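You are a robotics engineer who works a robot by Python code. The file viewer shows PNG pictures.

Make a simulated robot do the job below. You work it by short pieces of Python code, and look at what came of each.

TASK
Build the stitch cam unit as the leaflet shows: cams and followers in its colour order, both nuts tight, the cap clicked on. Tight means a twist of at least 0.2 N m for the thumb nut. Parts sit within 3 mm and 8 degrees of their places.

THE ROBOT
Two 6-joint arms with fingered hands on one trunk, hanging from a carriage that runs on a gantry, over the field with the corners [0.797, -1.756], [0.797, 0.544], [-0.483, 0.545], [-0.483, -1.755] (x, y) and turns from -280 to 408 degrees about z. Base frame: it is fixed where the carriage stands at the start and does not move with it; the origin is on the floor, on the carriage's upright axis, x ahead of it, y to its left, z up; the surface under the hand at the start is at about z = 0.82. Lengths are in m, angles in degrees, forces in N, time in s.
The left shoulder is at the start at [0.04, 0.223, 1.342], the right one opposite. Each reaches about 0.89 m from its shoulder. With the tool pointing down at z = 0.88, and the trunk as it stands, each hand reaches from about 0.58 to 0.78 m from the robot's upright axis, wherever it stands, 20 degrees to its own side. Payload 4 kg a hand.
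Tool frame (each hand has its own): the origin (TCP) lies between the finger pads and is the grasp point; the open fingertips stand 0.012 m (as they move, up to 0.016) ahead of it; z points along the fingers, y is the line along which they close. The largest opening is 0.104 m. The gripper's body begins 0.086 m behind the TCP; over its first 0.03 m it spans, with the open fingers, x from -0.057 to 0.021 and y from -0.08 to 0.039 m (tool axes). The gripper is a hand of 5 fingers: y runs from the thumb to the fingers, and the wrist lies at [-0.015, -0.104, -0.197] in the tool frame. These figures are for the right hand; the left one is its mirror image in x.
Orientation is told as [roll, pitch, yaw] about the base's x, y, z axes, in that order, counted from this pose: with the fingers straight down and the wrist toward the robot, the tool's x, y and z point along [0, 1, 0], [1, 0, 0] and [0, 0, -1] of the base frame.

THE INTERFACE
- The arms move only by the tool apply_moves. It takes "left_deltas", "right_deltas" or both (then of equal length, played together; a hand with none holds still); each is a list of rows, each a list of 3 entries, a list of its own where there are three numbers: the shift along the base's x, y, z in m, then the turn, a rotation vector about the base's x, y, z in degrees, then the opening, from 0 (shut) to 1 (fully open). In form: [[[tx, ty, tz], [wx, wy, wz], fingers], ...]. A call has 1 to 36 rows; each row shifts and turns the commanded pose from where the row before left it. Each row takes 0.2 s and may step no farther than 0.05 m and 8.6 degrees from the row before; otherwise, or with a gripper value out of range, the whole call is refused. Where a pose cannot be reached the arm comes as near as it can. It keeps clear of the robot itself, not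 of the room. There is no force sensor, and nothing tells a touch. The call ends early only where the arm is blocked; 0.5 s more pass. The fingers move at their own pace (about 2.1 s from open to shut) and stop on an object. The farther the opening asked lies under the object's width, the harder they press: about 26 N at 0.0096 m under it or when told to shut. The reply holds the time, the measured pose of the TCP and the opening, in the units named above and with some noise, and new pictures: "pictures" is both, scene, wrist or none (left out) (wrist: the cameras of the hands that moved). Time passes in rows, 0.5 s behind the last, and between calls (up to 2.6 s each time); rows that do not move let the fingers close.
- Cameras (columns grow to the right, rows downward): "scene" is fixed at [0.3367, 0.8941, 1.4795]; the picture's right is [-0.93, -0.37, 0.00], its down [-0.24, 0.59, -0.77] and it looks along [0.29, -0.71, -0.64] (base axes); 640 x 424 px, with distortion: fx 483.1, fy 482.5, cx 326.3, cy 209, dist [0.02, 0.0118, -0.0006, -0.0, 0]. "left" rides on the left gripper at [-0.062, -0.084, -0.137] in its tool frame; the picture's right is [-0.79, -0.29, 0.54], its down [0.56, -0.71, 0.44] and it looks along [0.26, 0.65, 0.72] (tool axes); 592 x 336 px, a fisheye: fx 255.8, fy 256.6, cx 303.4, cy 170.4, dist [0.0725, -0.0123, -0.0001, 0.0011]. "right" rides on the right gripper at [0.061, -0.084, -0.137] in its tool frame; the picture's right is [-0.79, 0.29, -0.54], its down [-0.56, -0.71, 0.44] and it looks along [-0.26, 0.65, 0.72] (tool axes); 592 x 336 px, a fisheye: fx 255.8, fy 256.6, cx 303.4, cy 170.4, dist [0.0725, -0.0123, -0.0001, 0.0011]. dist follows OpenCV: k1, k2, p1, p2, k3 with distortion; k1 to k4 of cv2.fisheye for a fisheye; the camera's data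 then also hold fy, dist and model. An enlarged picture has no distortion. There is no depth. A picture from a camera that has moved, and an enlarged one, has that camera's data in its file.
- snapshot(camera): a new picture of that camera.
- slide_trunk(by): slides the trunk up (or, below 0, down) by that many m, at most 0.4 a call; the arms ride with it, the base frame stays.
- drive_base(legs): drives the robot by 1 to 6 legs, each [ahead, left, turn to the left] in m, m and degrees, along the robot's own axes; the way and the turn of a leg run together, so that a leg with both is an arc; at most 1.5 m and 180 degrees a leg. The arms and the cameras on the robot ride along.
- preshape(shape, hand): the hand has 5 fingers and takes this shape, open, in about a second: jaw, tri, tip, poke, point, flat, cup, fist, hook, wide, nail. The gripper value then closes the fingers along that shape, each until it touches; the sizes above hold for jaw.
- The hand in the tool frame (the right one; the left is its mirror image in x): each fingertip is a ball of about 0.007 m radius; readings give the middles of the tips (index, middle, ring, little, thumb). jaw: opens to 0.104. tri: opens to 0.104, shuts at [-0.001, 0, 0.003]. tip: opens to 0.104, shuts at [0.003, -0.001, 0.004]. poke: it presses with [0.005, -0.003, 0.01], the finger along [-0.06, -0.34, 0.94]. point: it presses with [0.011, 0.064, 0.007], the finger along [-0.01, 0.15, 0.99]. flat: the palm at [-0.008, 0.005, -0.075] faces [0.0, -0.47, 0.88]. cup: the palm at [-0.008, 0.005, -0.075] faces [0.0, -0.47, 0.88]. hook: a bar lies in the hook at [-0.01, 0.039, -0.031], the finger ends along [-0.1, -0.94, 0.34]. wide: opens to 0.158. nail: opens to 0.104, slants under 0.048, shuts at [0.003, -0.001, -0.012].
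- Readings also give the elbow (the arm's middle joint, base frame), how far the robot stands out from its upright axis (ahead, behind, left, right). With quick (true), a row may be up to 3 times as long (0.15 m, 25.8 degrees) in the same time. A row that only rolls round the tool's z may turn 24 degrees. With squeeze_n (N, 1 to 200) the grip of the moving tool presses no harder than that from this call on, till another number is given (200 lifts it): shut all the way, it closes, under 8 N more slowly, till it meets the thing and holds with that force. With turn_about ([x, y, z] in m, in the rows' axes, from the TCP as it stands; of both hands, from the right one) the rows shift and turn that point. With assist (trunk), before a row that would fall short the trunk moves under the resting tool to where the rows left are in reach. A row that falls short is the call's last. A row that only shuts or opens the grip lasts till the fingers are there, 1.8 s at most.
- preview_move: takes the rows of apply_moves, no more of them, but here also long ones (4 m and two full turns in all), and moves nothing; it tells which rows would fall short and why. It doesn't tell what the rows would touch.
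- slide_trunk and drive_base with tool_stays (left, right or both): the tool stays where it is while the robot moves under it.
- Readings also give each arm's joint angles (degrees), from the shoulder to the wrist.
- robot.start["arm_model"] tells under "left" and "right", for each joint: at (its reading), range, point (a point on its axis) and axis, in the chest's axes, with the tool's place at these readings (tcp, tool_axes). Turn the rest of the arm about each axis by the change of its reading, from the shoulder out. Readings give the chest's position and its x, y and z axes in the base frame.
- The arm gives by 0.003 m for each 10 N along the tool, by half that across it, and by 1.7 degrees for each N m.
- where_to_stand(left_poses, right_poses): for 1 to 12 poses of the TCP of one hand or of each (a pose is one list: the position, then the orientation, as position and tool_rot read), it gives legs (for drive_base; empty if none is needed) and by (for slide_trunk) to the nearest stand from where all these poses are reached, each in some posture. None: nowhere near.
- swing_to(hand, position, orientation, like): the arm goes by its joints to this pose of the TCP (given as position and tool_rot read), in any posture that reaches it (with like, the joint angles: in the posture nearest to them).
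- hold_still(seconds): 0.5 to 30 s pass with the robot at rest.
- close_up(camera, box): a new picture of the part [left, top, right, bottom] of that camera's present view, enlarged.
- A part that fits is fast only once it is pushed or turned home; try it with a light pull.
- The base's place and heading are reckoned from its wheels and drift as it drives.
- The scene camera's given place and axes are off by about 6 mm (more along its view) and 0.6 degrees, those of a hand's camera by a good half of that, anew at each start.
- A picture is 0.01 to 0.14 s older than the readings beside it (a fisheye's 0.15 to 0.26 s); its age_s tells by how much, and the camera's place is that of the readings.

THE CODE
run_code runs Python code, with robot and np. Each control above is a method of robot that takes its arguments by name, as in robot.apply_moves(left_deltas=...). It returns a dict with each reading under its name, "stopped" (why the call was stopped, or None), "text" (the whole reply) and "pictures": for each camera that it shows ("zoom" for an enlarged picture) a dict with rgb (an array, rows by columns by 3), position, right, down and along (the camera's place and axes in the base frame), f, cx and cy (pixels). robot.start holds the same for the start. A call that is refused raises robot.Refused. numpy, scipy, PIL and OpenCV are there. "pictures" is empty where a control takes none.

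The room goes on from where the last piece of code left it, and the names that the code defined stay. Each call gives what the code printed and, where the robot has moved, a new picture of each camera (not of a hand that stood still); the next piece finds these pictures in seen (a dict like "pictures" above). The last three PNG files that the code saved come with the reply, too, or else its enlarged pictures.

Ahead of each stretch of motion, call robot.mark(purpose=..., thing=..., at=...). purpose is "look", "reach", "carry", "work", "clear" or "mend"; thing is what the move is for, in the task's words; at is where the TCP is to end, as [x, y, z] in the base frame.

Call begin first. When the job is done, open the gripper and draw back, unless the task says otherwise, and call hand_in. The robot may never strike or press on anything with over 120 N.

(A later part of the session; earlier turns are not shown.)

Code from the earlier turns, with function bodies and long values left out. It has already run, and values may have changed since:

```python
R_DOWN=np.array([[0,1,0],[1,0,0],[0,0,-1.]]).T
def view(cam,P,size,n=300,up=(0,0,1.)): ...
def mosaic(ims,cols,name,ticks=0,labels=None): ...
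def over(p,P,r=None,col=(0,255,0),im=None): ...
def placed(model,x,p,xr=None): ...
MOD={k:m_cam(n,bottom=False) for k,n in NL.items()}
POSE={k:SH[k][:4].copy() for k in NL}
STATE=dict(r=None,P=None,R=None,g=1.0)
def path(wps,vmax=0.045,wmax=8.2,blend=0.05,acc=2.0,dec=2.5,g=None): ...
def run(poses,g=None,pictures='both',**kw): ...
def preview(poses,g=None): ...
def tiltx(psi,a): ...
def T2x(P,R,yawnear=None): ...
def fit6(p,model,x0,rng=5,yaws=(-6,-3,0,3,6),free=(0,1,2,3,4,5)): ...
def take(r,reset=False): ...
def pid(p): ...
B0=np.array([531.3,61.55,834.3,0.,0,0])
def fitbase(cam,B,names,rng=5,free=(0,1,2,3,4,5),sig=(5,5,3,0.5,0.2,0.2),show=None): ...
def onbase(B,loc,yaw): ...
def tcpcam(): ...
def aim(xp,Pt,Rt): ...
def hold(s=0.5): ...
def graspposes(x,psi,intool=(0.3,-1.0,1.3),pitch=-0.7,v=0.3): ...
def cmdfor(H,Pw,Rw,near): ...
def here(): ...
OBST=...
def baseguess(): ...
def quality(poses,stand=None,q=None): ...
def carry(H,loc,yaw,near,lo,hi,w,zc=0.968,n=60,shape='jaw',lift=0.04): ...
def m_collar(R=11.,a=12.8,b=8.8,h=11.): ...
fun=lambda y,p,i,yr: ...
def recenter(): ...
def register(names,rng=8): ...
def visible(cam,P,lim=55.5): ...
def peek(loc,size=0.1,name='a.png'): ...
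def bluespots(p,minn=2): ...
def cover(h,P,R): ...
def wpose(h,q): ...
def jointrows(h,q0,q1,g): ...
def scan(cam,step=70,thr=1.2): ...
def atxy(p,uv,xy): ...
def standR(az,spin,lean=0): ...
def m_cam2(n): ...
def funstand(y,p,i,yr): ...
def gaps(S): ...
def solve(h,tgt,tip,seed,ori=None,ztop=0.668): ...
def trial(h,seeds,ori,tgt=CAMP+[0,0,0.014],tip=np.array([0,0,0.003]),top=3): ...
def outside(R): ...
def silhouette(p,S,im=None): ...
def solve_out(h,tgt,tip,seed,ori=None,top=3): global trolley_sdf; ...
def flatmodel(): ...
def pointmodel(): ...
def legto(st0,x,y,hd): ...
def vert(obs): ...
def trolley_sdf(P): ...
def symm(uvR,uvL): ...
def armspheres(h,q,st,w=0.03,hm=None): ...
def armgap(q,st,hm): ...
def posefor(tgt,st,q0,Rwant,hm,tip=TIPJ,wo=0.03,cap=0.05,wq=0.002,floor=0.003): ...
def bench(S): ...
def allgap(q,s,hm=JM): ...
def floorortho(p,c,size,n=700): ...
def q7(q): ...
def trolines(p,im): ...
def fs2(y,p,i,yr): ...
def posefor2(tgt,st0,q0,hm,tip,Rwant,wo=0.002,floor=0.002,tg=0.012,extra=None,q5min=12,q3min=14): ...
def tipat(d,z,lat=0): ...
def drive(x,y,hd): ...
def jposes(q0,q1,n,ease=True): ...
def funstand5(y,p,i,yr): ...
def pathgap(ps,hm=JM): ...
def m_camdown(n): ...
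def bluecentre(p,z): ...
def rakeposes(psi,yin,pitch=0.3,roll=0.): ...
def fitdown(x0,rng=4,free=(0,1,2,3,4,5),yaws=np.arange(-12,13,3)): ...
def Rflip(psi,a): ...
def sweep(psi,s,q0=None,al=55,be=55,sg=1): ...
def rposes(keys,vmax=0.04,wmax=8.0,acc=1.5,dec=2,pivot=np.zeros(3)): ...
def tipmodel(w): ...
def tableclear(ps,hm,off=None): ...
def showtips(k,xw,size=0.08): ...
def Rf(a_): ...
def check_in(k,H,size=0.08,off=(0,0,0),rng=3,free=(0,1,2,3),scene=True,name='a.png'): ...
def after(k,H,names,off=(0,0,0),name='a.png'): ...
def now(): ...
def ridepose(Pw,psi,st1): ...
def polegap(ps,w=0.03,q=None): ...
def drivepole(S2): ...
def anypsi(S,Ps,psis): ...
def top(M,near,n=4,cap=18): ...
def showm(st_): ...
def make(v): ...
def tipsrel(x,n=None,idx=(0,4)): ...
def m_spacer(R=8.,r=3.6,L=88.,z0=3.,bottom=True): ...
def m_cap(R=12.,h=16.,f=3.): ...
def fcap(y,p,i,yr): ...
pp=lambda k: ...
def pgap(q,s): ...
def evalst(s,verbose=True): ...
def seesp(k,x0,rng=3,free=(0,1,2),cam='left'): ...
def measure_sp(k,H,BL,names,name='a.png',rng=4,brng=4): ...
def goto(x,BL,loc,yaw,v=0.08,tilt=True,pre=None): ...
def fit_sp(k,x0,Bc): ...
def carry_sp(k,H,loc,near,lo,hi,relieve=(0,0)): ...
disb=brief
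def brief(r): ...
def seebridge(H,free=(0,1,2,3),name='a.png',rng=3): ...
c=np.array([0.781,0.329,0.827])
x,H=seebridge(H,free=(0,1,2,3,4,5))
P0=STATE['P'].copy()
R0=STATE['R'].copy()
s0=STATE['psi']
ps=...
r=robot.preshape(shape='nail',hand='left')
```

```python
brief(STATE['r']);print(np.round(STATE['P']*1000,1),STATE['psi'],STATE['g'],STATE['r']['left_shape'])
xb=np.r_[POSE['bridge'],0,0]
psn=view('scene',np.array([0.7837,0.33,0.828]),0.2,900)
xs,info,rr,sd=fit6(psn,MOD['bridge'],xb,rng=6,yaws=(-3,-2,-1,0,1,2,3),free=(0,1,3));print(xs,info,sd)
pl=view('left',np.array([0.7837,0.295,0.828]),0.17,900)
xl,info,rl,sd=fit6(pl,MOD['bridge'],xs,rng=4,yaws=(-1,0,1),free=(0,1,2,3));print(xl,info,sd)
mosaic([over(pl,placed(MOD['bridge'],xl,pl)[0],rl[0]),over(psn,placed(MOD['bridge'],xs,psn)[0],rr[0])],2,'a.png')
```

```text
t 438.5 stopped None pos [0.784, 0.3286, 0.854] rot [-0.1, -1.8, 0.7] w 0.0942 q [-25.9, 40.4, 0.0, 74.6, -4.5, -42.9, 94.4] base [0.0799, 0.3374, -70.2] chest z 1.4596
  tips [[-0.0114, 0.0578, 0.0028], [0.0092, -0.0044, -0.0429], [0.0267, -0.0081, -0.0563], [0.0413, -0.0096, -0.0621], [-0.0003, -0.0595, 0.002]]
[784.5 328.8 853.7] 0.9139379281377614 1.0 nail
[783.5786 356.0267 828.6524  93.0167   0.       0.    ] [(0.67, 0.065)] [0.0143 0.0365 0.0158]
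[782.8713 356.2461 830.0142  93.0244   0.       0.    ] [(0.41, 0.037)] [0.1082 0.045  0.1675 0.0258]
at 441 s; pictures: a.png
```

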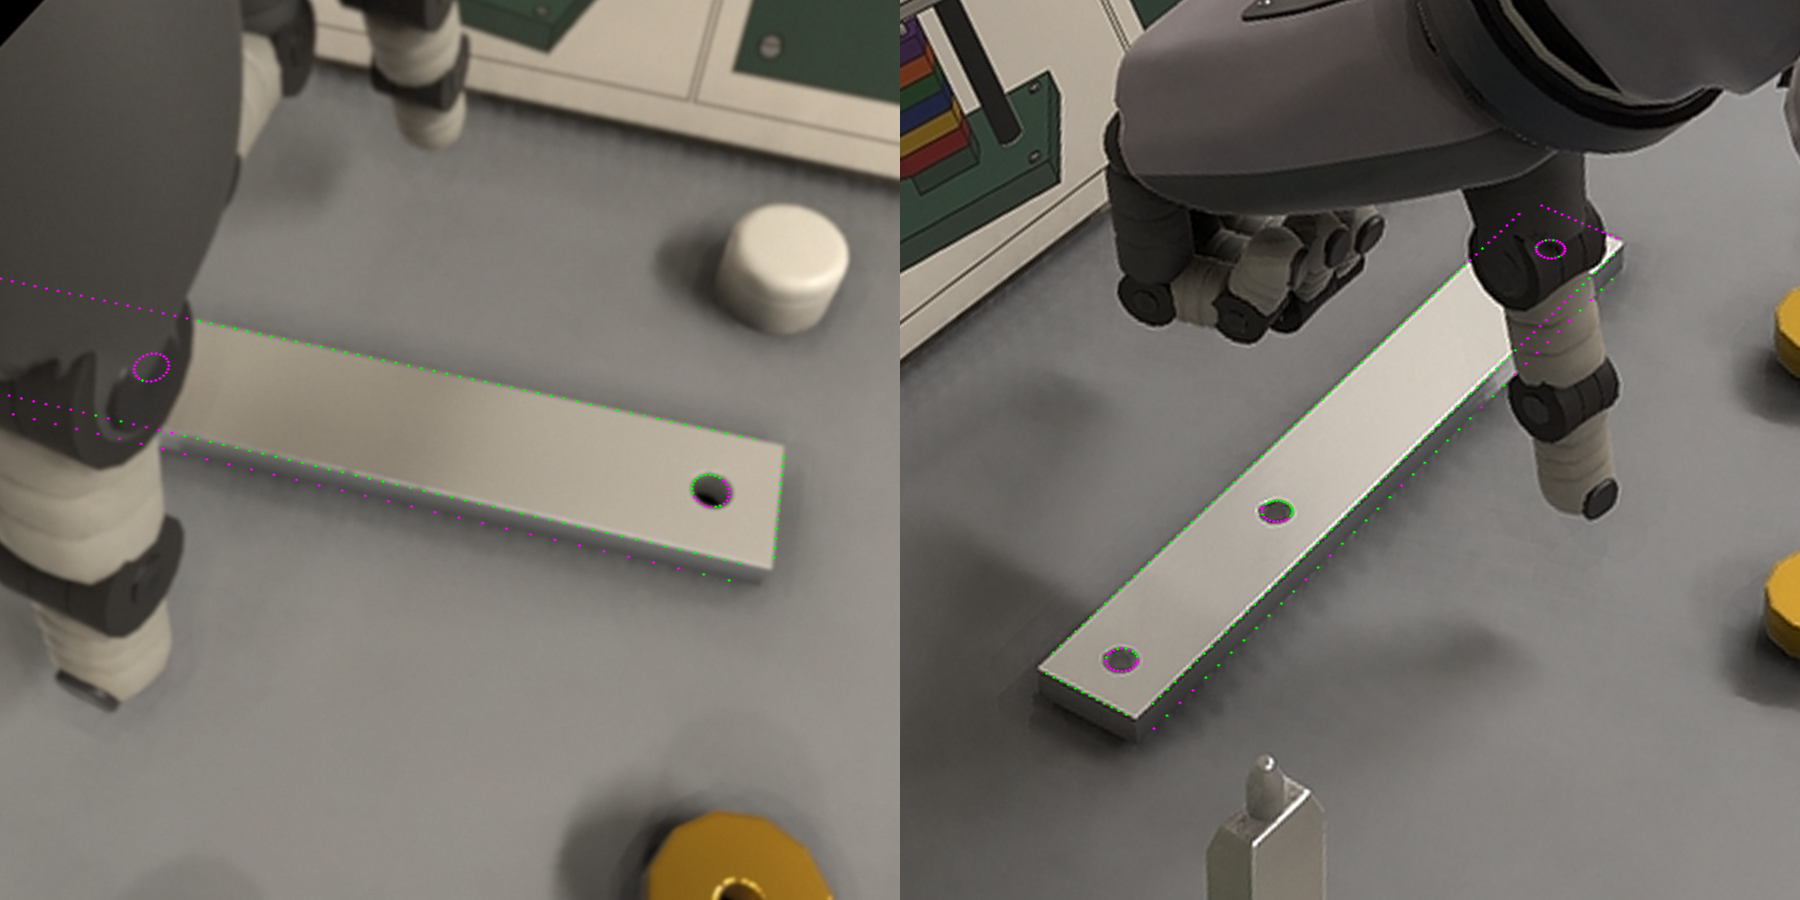

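```python
robot.mark(purpose='reach',thing='bridge',at=[0.7850,0.3295,0.815])
ps=path([(np.array([0.7850,0.3285,0.846]),3.0,0.1,tiltx(3,-0.5))],acc=0,dec=1)
print(len(ps))
r=run(ps+[ps[-1]]*2,0.036/0.104,pictures='none');hold()
c=np.array([0.783,0.329,0.84])
mosaic([view('scene',c,0.1,800),view('left',c,0.09,800)],2,'a.png')
```

```text
3
t 442.8 stopped None pos [0.7836, 0.3288, 0.8475] rot [-0.2, -0.7, 2.8] w 0.0391 q [-24.0, 39.5, 0.0, 72.7, -3.2, -43.6, 93.7] base [0.0799, 0.3374, -70.2] chest z 1.4596
  tips [[-0.0081, 0.0253, -0.0115], [0.0096, -0.004, -0.0476], [0.0267, -0.0081, -0.0563], [0.0413, -0.0096, -0.0621], [0.0, -0.0257, -0.0135]]
  err mm [-1.4  0.3  1.5] deg [-0.19 -0.21 -0.2 ]
t 443.3 stopped None pos [0.7835, 0.3288, 0.8474] rot [-0.2, -0.7, 2.8] w 0.0365 q [-24.0, 39.5, 0.0, 72.7, -3.2, -43.6, 93.7] base [0.0799, 0.3374, -70.2] chest z 1.4596
  tips [[-0.0076, 0.0242, -0.012], [0.0096, -0.004, -0.0476], [0.0267, -0.0081, -0.0563], [0.0413, -0.0096, -0.0621], [-0.0009, -0.0264, -0.0132]]
  err mm [-1.5  0.3  1.4]
at 443 s; pictures: scene, left, a.png
```

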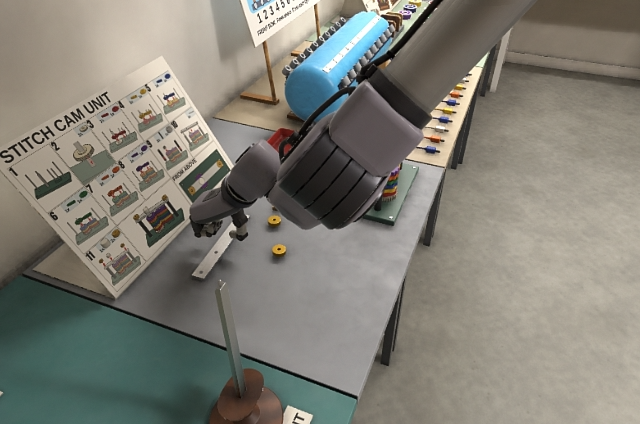

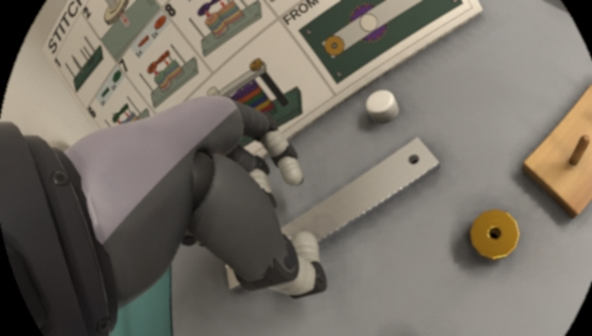

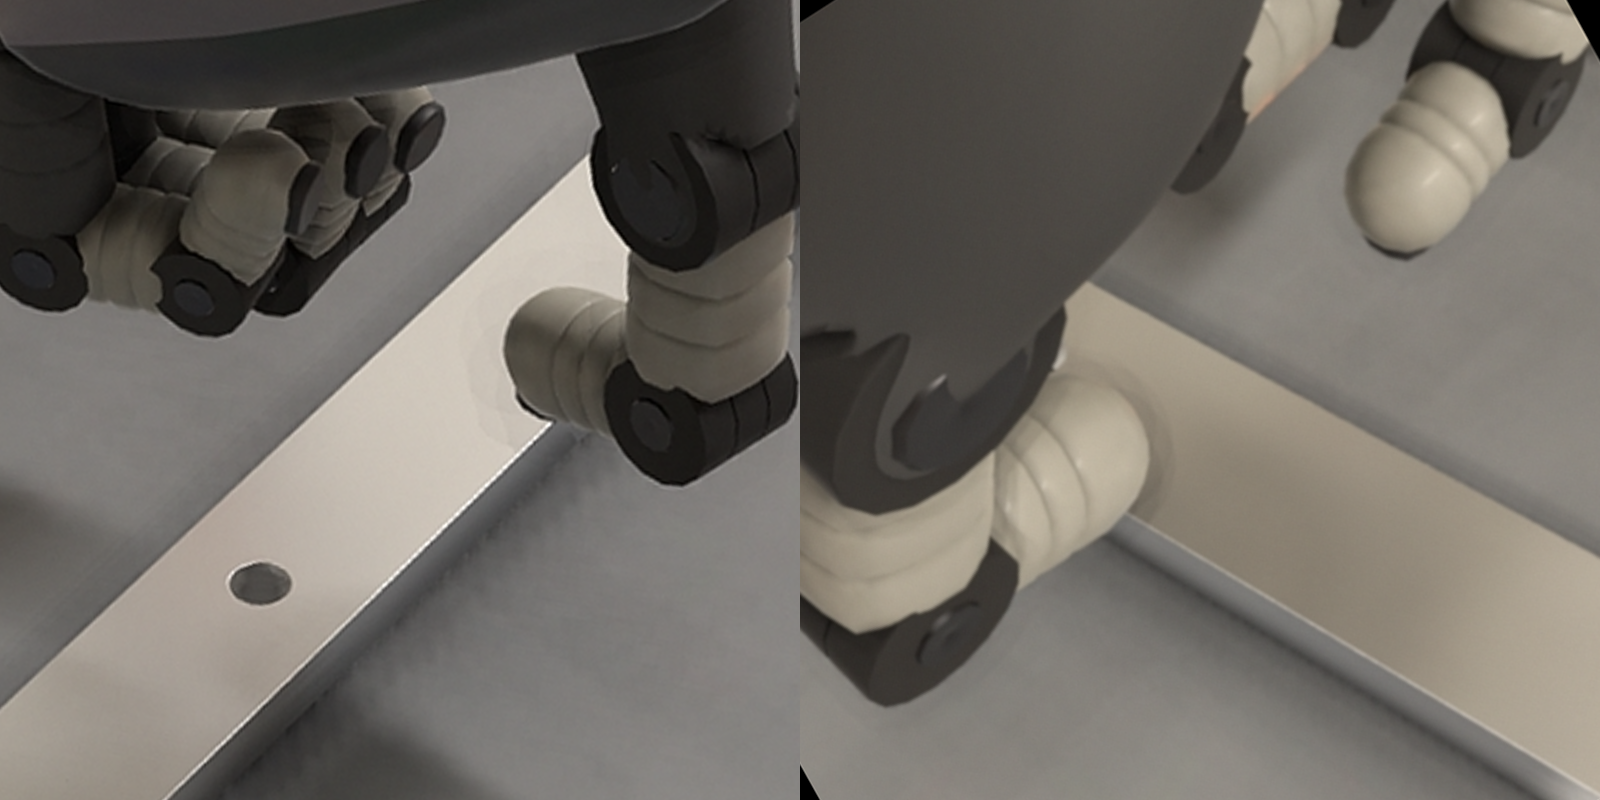

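```python
pl=view('left',np.array([0.7837,0.295,0.828]),0.17,900)
xl,info,rl,sd=fit6(pl,MOD['bridge'],xs,rng=4,yaws=(-1,0,1),free=(0,1,2,3));print(xl,info,sd)
ps,H=graspposes(xl,12.7,intool=(22.9,3.8,-15.6),pitch=-1.0,v=0.25)
print([np.round(p[0]*1000,1) for p in ps],tcpcam()[0]-STATE['P'])
dz=0.8127-ps[-1][0][2];print('dz',dz)
ps=[(P+[0,0,dz*(i+1)/len(ps)],R,s) for i,(P,R,s) in enumerate(ps)]
robot.mark(purpose='reach',thing='bridge',at=[float(v) for v in ps[-1][0]])
n=len(ps)
r=run(ps+[ps[-1]]*3,[STATE['g']]*(n+1)+[0.0]*2,pictures='none',squeeze_n=5)
hold()
x,H=seebridge(H)
c=np.array([0.784,0.329,0.826])
mosaic([view('scene',c,0.08,800),view('left',c,0.07,800)],2,'b.png')
```

```text
[782.8301 355.5565 829.078   93.1674   0.       0.    ] [(0.43, 0.048)] [0.0802 0.0349 0.1217 0.0264]
grasp delta [ -0.3   4.6 -32.3] 9.8
[array([784.9, 330. , 841.7]), array([784.8, 332.6, 832. ]), array([784.7, 333.1, 822.6]), array([784.7, 333.1, 816. ]), array([784.7, 333.1, 813.7])] [-0.0003 -0.0007 -0.0003]
dz -0.001041500644757276
t 445.5 stopped None pos [0.7857, 0.332, 0.8147] rot [0.0, -0.7, 12.9] w 0.0244 q [-16.0, 34.3, 0.0, 62.5, -6.9, -45.9, 97.9] base [0.0799, 0.3374, -70.2] chest z 1.4613
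  tips [[-0.0075, 0.0172, -0.0117], [0.0096, -0.004, -0.0476], [0.0267, -0.0081, -0.0563], [0.0413, -0.0096, -0.0621], [-0.0003, -0.0219, -0.0131]]
  err mm [ 1.  -1.1  2. ] deg [-0.31  0.07  0.09]
t 446.0 stopped None pos [0.7853, 0.3321, 0.8143] rot [0.0, -0.7, 12.9] w 0.0227 q [-15.9, 34.2, 0.0, 62.5, -6.9, -45.9, 97.9] base [0.0799, 0.3374, -70.2] chest z 1.4613
  tips [[-0.0072, 0.0164, -0.012], [0.01, -0.0036, -0.0526], [0.0257, -0.0071, -0.0602], [0.0419, -0.0099, -0.0663], [-0.001, -0.0209, -0.0144]]
  err mm [ 0.6 -1.   1.6]
hand [780.27 355.95 828.43  92.93  -0.07   0.29] [(0.37, 0.035)] sd [0.12 0.03 0.15 0.04] in tool [ 24.48   2.61 -15.17]
scene [783.93 354.49 826.64  92.8   -0.07   0.29] [(0.48, 0.091)]
at 446 s; pictures: scene, left, a.png, b.png
```

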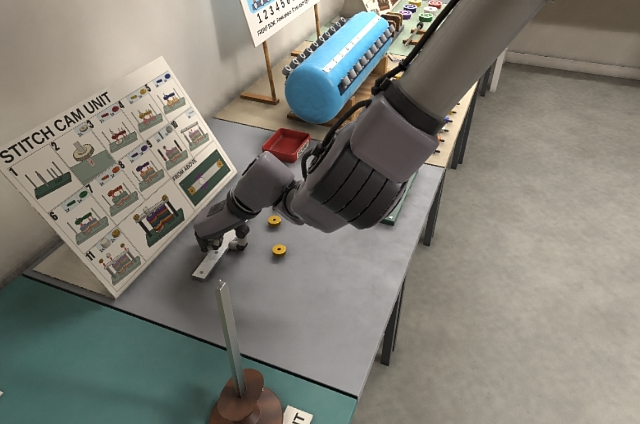

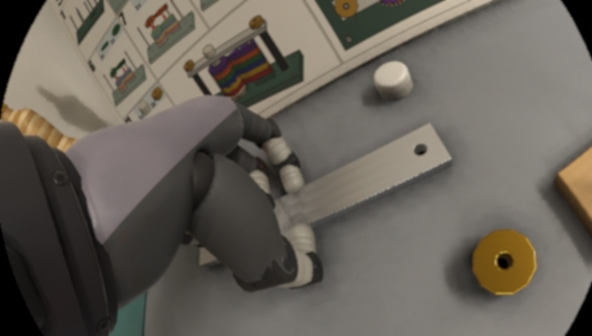

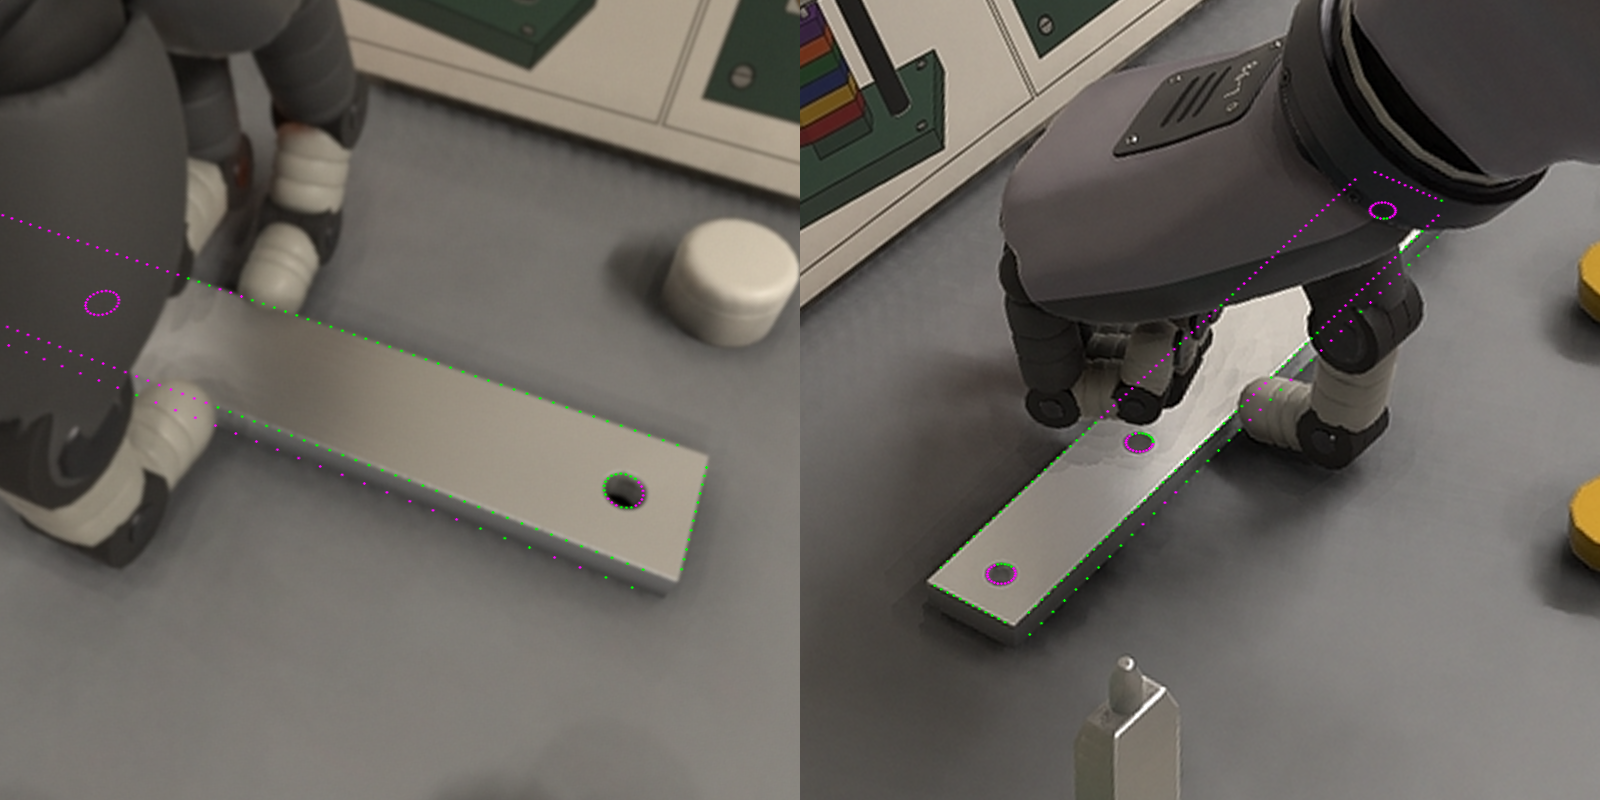

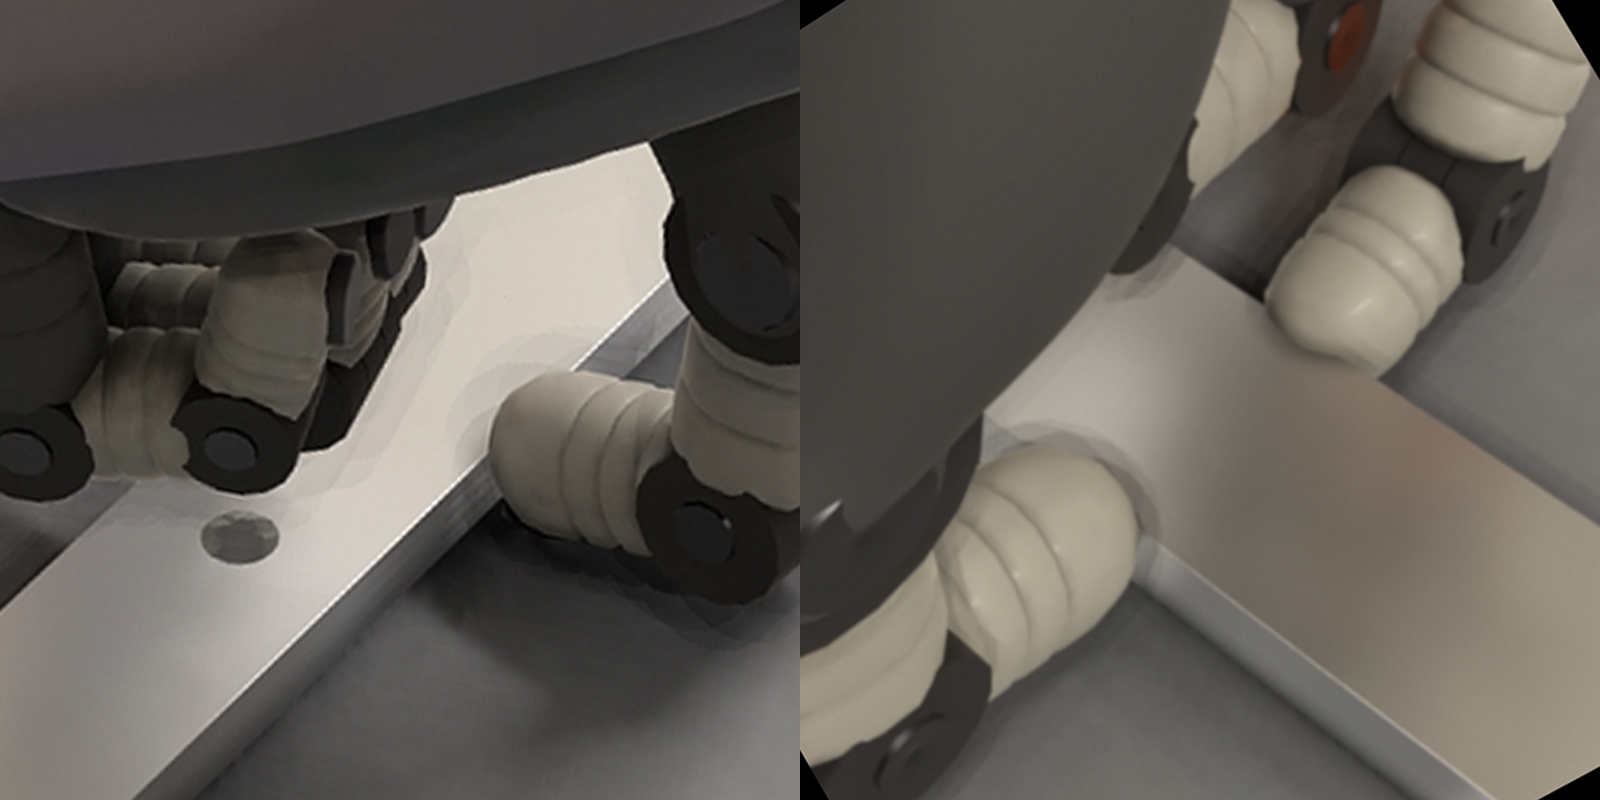

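```python
robot.mark(purpose='carry',thing='bridge',at=[0.5313,0.035,0.92])
P0=STATE['P'].copy()
ps=[(P0+[0,0,0.006],STATE['R'],STATE['psi']),(P0+[0,0,0.014],STATE['R'],STATE['psi'])]
r=run(ps,pictures='none');hold(1.0)
x,H=seebridge(H,free=(0,1,2,3,4,5))
c=np.array([0.784,0.329,0.838])
mosaic([view('scene',c,0.08,800),view('left',c,0.07,800)],2,'b.png')
```

```text
t 446.8 stopped None pos [0.7849, 0.3332, 0.8254] rot [0.1, -0.7, 12.9] w 0.0206 q [-18.2, 35.6, 0.0, 66.5, -5.4, -48.2, 98.3] base [0.0799, 0.3374, -70.2] chest z 1.4613
  tips [[-0.0066, 0.0154, -0.0122], [0.0099, -0.0023, -0.0572], [0.0266, -0.0047, -0.0643], [0.0421, -0.0078, -0.0692], [0.0002, -0.0212, -0.0129]]
  err mm [ 0.2  0.1 -1.3] deg [-0.21  0.09  0.1 ]
t 447.8 stopped None pos [0.7851, 0.3328, 0.8254] rot [0.1, -0.7, 12.9] w 0.0206 q [-18.1, 35.6, 0.0, 66.4, -5.4, -48.1, 98.3] base [0.0799, 0.3374, -70.2] chest z 1.4613
  tips [[-0.0066, 0.0154, -0.0122], [0.0099, -0.0023, -0.0572], [0.0266, -0.0047, -0.0643], [0.0433, -0.0086, -0.0686], [0.0002, -0.0212, -0.0129]]
  err mm [ 0.4 -0.3 -1.3]
hand [779.42 357.53 838.32  92.01  -1.53  -0.54] [(0.39, 0.023)] sd [0.23 0.04 0.38 0.15 0.23 0.23] in tool [ 24.79   2.64 -13.05]
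scene [781.13 358.26 838.57  92.06  -1.53  -0.54] [(0.57, 0.097)]
at 448 s; pictures: scene, left, a.png, b.png
```

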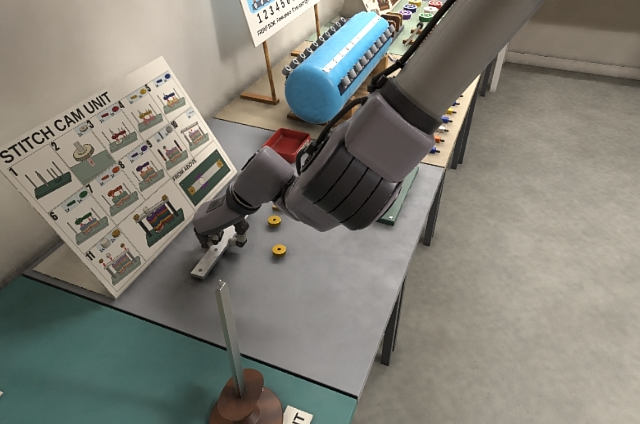

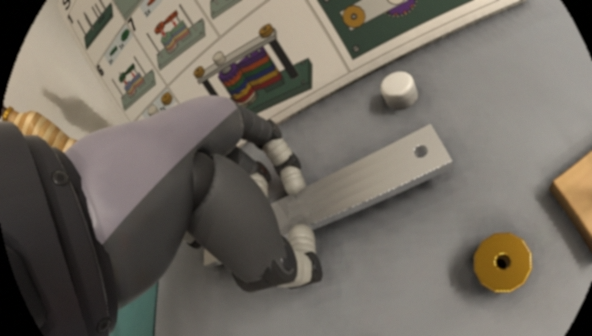

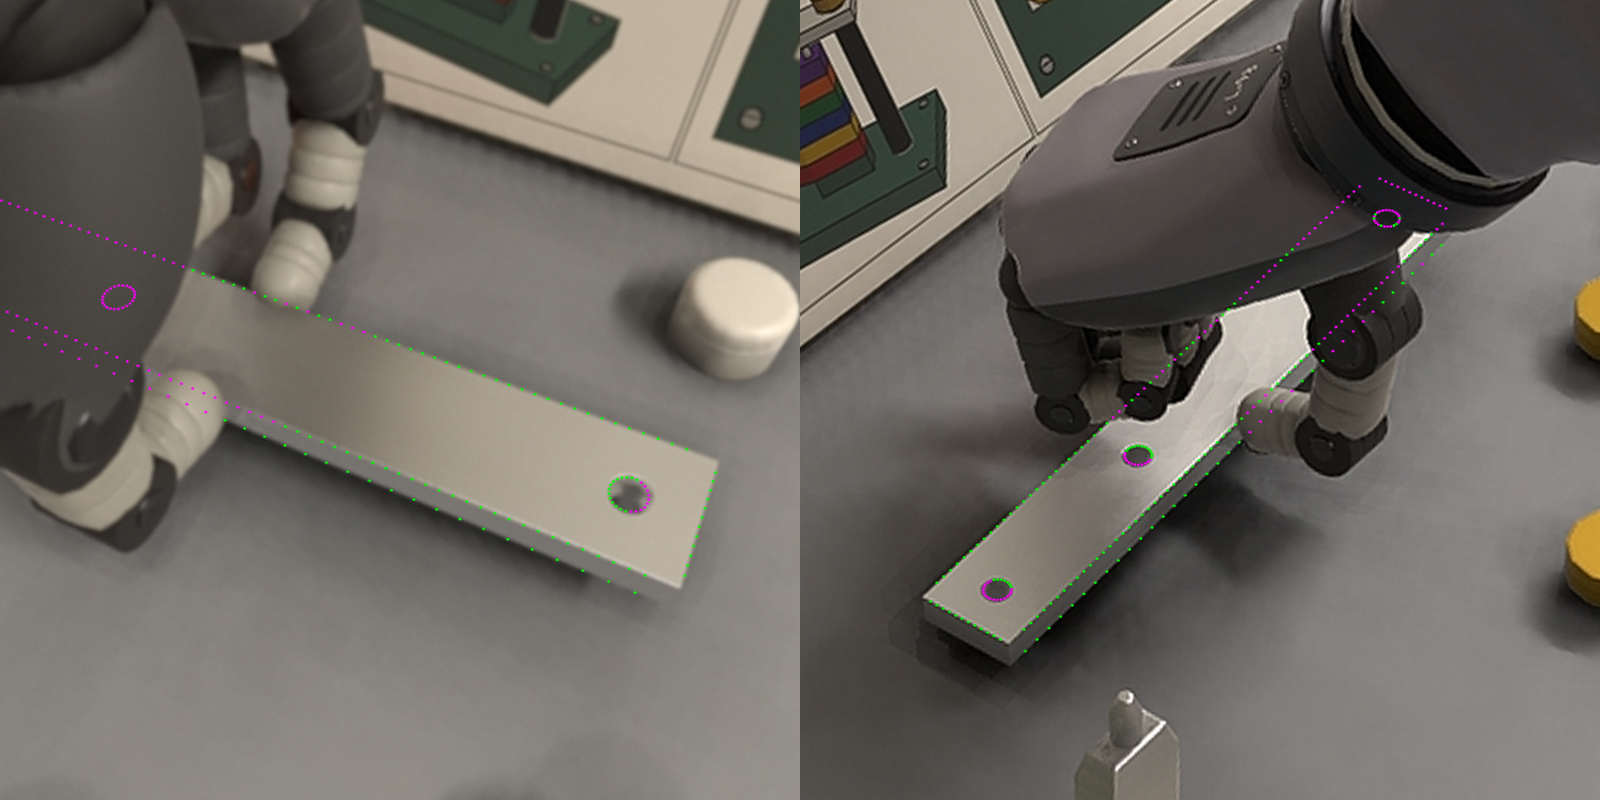

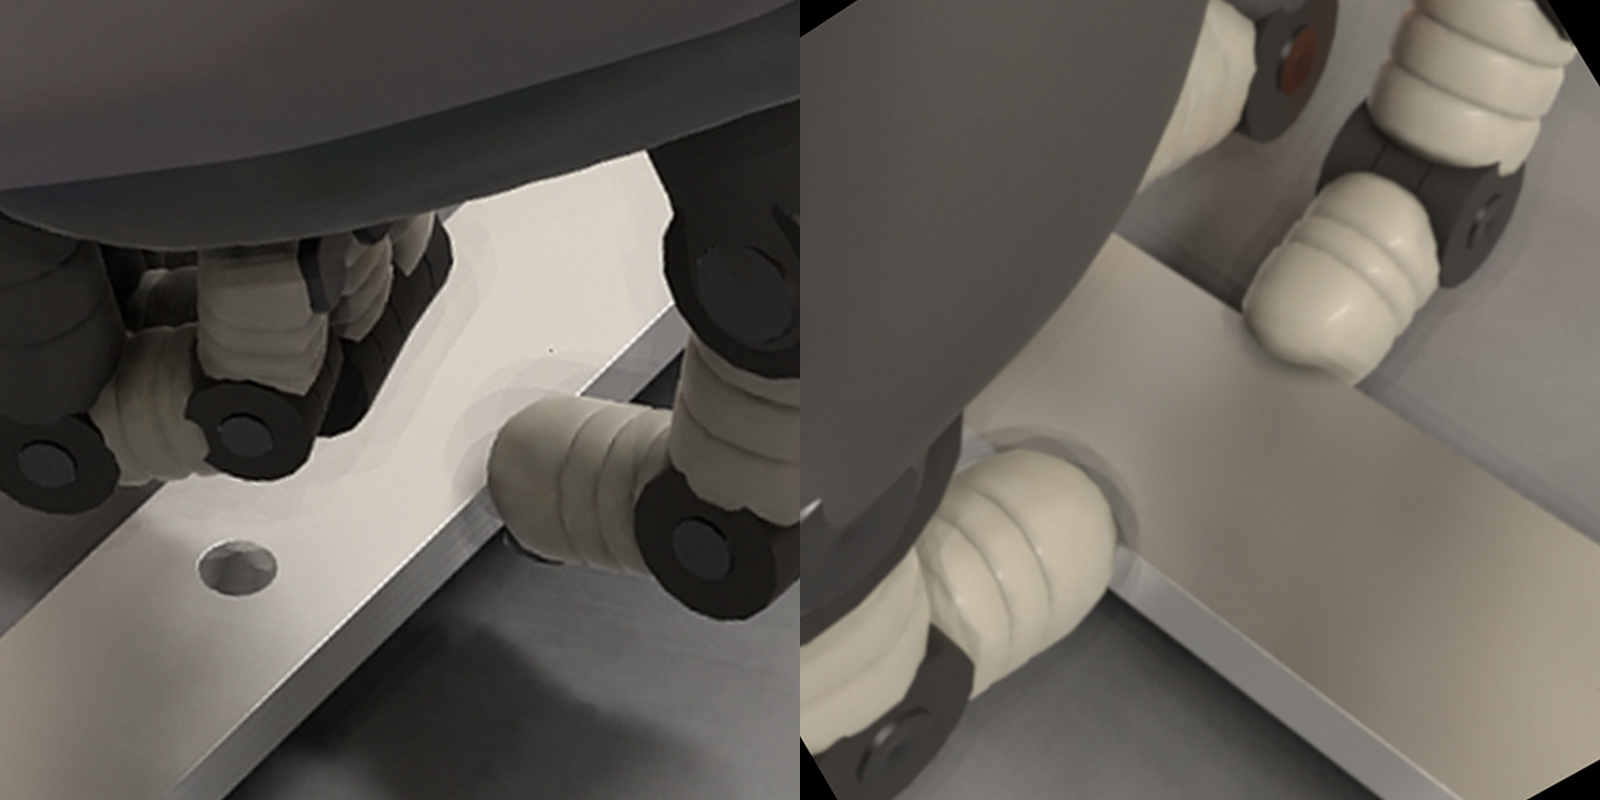

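```python
H_prev=H
hold(1.5)
x,H=seebridge(H,free=(0,1,2,3,4,5))
print(T2x(H[0],R_DOWN@H[1],90),T2x(H_prev[0],R_DOWN@H_prev[1],90))
disb(cmdfor);disb(carry);disb(aim)
print(OBST['pegs'][:3] if hasattr(OBST['pegs'],'__getitem__') else OBST['pegs'])
```

```text
t 449.3 stopped None pos [0.7851, 0.3328, 0.8254] rot [0.1, -0.7, 12.9] w 0.0206 q [-18.1, 35.6, 0.0, 66.4, -5.4, -48.1, 98.3] base [0.0799, 0.3374, -70.2] chest z 1.4613
  tips [[-0.0066, 0.0154, -0.0122], [0.0099, -0.0023, -0.0572], [0.0266, -0.0047, -0.0643], [0.0433, -0.0086, -0.0686], [0.0002, -0.0212, -0.0129]]
  err mm [ 0.4 -0.3 -1.3]
hand [779.3  357.66 838.34  92.07  -1.43  -0.53] [(0.39, 0.029)] sd [0.24 0.04 0.4  0.15 0.24 0.22] in tool [ 24.83   2.54 -13.17]
scene [780.98 358.5  838.69  92.11  -1.43  -0.53] [(0.53, 0.121)]
[ 24.8323   2.5361 -13.1723  79.2943  -1.6482   0.506 ] [ 24.7909   2.6385 -13.0495  79.2381  -1.7412   0.5178]
cmdfor : 1 [] T @ =>R; np array + NULL|self Pw (1) 0 [] @ - STATE 'off' [] + =>P; split + NULL Rz + NULL STATE 'dyaw' [] (1) R @ near (2) tl T3 RET 

carry : np linalg norm + NULL|self loc None 2 (1) 1 bool(<) (0, 180) (0,) L0 =>a; cmdfor + NULL H L1 onbase + NULL B0 a + (3) near =>opts; =>a; min + NULL opts near T1 <code object <lambda> at 0x7f35a95d1200, file "<string>", line 4> ('key',) =>P; =>psi; =>tl; print + NULL 'to' P round + NULL psi 1 (2) (3) P lift psi tl zc T5 <code object make at 0x7f35a96c1250, file "<string>", line 5> =>make; search_via + NULL (4) =>ps; clear + NULL shape P ('look',) ps RET =>a; 

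aim : tcpcam + NULL (0) x2T + NULL xp (1) T @ =>dR; STATE 'P' [] - @ + Pm - + =>P; split + NULL dR STATE 'R' [] @ STATE 'psi' [] np degrees + NULL|self Rot from_matrix + NULL|self dR (1) as_rotvec + NULL|self (0) 2 [] (1) + (2) tl T3 RET 

[[0.7278 0.1655 0.83   0.003 ]
 [0.7278 0.1655 0.837  0.003 ]
 [0.7278 0.1655 0.844  0.003 ]]
at 449 s; pictures: scene, a.png
```

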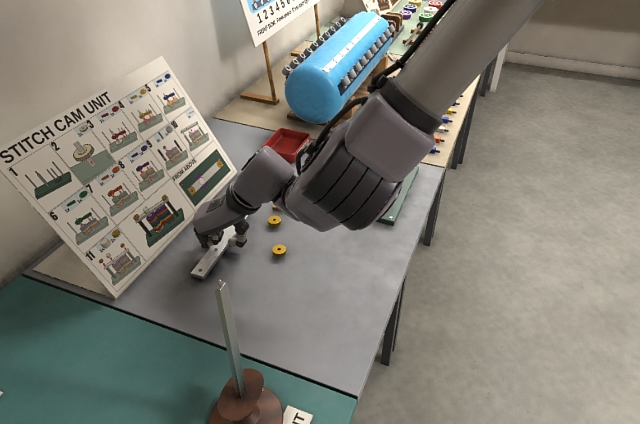

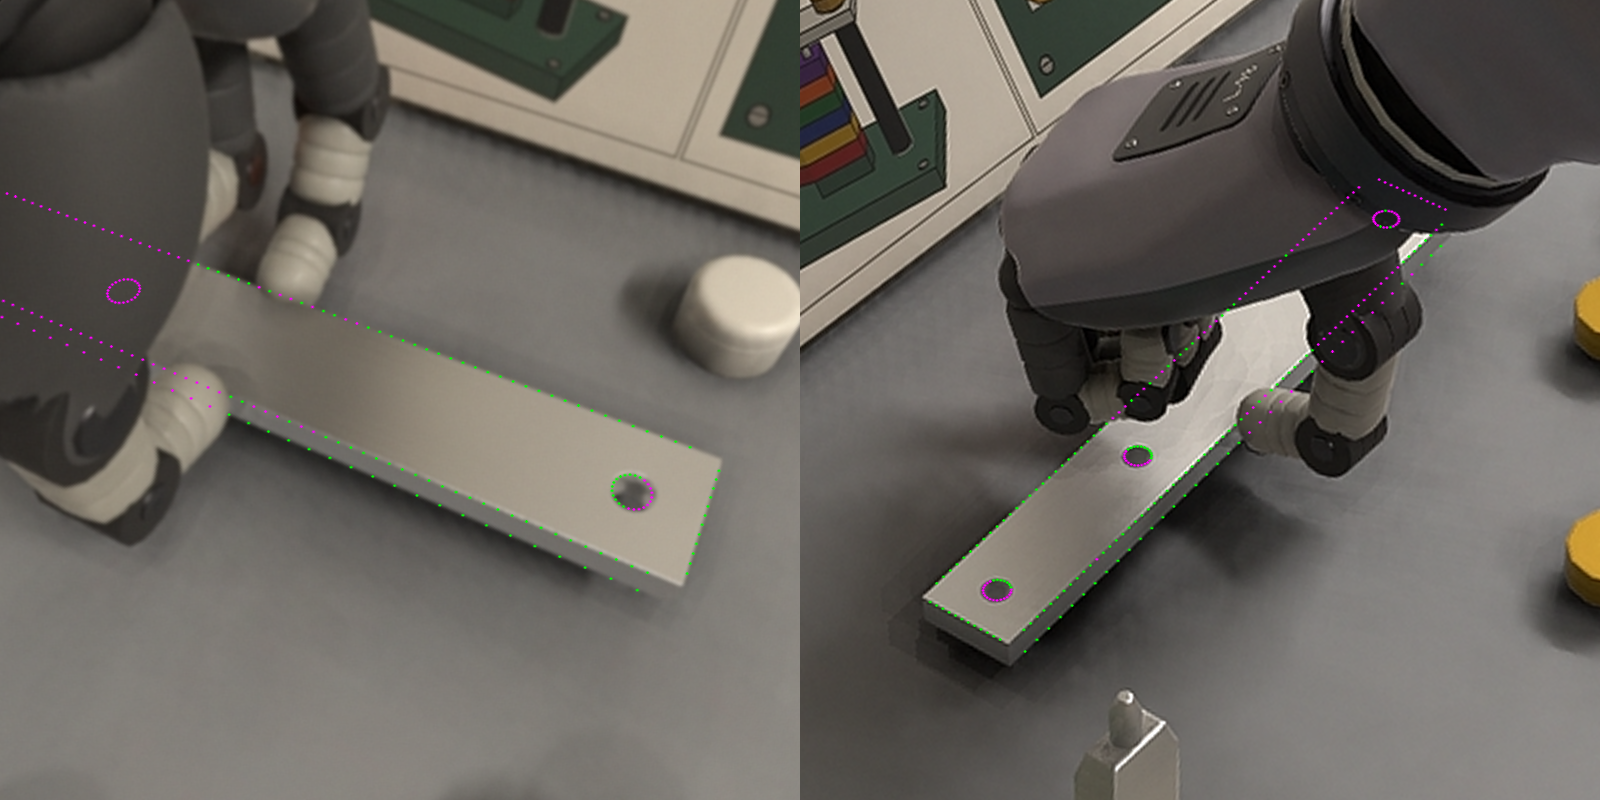

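```python
Pt,psit,tlt=cmdfor(H,*onbase(B0,(0,0,128.5),90),12)
print(np.round(Pt*1000,1),psit,tlt,here(),OBST['pegs'][:,2].max())
P0=STATE['P'].copy()
wps=[(P0+[-0.005,-0.003,0.05],STATE['psi'],0.6,here()),(np.array([0.66,0.17,0.955]),psit,1,tlt),(Pt+[0.02,0.02,0.012],psit,1,tlt),(Pt,psit,0.4,tlt)]
ps=path(wps,vmax=0.03,blend=0.04,acc=3,dec=3)
for P,R,psi in ps: print(np.round(P*1000,1),round(psi,1),'bridge bottom',round((P+R@H[0])[2]*1000-8,1))
print(quality(ps));preview(ps);polegap(ps)
```

```text
[534.7  36.5 950.2] 10.722172935218026 [ 1.7136 -0.1906  0.    ] [ 0.465  -0.7491  0.    ] 0.865
[784.4 332.9 829.6] 12.8 bridge bottom 834.9
[783.6 332.4 838.2] 12.8 bridge bottom 843.5
[782.1 331.5 852.6] 12.8 bridge bottom 857.9
[776.8 325.5 870.6] 12.7 bridge bottom 875.9
[764.9 310.2 885.6] 12.5 bridge bottom 891.0
[749.1 289.2 896.7] 12.3 bridge bottom 902.2
[733.  267.6 907.3] 12.0 bridge bottom 912.8
[716.8 246.  917.8] 11.7 bridge bottom 923.5
[700.7 224.4 928.4] 11.4 bridge bottom 934.1
[684.5 202.8 939. ] 11.1 bridge bottom 944.7
[667.8 181.1 948.3] 10.9 bridge bottom 954.2
[649.6 159.4 954.4] 10.8 bridge bottom 960.3
[630.3 138.  957. ] 10.7 bridge bottom 962.9
[610.7 116.8 958.4] 10.7 bridge bottom 964.3
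[591.   95.6 959.7] 10.7 bridge bottom 965.6
[572.   75.1 960.7] 10.7 bridge bottom 966.6
[556.8  59.  959.9] 10.7 bridge bottom 965.8
[546.1  47.9 956.9] 10.7 bridge bottom 962.8
[539.8  41.5 953.2] 10.7 bridge bottom 959.1
[536.   37.8 950.9] 10.7 bridge bottom 956.8
[534.7  36.5 950.2] 10.7 bridge bottom 956.1
(np.float64(15.955222311412982), np.float64(5.533477258083096))
every row is in reach
left fingertips at the last pose, as now bent (base frame): [[0.55, 0.032, 0.962], [0.529, 0.044, 1.007], [0.524, 0.06, 1.015], [0.518, 0.075, 1.02], [0.513, 0.032, 0.963]]
pole 77 ('fore', 3)
at 449 s; pictures: scene
```

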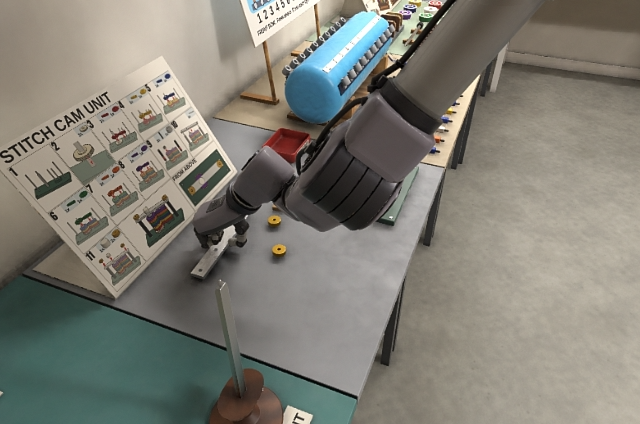

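```python
robot.mark(purpose='carry',thing='bridge',at=[float(v) for v in Pt])
r=run(ps,pictures='none');hold()
def measure_br(H,BL,names=['B','D','pin1','pin2','stud2','C'],name='a.png',rng=3):
    BL,i1=fitbase('left',BL,names,rng=4)[:2] if isinstance(fitbase('left',BL,names,rng=4),tuple) else (None,None)
    return BL,i1
mosaic([view('scene',np.array([0.5313,0.035,0.94]),0.22,900),view('left',np.array([0.5313,0.0,0.94]),0.18,900)],2,'a.png')
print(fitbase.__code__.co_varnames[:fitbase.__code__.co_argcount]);disb(fitbase,1500);disb(baseguess)
```

```text
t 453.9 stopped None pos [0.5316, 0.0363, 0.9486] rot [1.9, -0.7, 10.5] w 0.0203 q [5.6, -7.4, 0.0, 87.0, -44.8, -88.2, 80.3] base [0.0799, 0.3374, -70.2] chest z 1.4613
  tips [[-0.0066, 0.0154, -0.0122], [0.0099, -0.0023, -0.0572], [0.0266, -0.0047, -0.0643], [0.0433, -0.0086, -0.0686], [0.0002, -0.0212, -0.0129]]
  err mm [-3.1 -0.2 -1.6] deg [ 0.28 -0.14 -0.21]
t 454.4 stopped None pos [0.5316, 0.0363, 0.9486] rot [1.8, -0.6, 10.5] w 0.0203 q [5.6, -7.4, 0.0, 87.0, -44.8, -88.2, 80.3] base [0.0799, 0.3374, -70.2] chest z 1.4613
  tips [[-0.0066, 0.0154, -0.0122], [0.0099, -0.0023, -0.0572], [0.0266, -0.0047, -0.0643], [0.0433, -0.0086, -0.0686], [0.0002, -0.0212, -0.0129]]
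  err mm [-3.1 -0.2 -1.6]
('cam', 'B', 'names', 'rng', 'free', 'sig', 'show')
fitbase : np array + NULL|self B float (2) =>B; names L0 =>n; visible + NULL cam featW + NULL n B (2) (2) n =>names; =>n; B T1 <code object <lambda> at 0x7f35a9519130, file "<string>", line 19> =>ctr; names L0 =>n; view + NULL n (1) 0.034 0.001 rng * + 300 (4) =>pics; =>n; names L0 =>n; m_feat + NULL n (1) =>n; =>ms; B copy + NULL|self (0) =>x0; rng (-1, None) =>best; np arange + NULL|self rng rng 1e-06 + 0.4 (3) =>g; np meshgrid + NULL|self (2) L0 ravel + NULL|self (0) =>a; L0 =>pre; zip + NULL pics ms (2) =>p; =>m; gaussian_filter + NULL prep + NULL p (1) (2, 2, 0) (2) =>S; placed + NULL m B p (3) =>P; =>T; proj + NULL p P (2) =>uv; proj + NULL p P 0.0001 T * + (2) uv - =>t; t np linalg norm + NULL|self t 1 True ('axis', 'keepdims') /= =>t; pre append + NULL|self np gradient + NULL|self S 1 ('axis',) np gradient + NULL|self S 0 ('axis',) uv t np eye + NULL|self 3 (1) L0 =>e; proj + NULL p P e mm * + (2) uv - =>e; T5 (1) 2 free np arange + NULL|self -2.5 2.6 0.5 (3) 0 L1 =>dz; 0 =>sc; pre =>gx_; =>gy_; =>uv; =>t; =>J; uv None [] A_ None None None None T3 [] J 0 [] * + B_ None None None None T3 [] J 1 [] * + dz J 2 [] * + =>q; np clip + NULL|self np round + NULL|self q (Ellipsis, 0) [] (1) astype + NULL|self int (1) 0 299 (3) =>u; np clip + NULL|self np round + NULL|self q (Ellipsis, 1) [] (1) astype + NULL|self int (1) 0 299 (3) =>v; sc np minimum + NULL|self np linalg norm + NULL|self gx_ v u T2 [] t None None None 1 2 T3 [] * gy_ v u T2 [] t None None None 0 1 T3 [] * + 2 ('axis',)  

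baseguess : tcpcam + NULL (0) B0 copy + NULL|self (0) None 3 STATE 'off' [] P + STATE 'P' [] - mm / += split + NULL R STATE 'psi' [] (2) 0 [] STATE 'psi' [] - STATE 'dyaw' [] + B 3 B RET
at 454 s; pictures: scene, left, a.png
```

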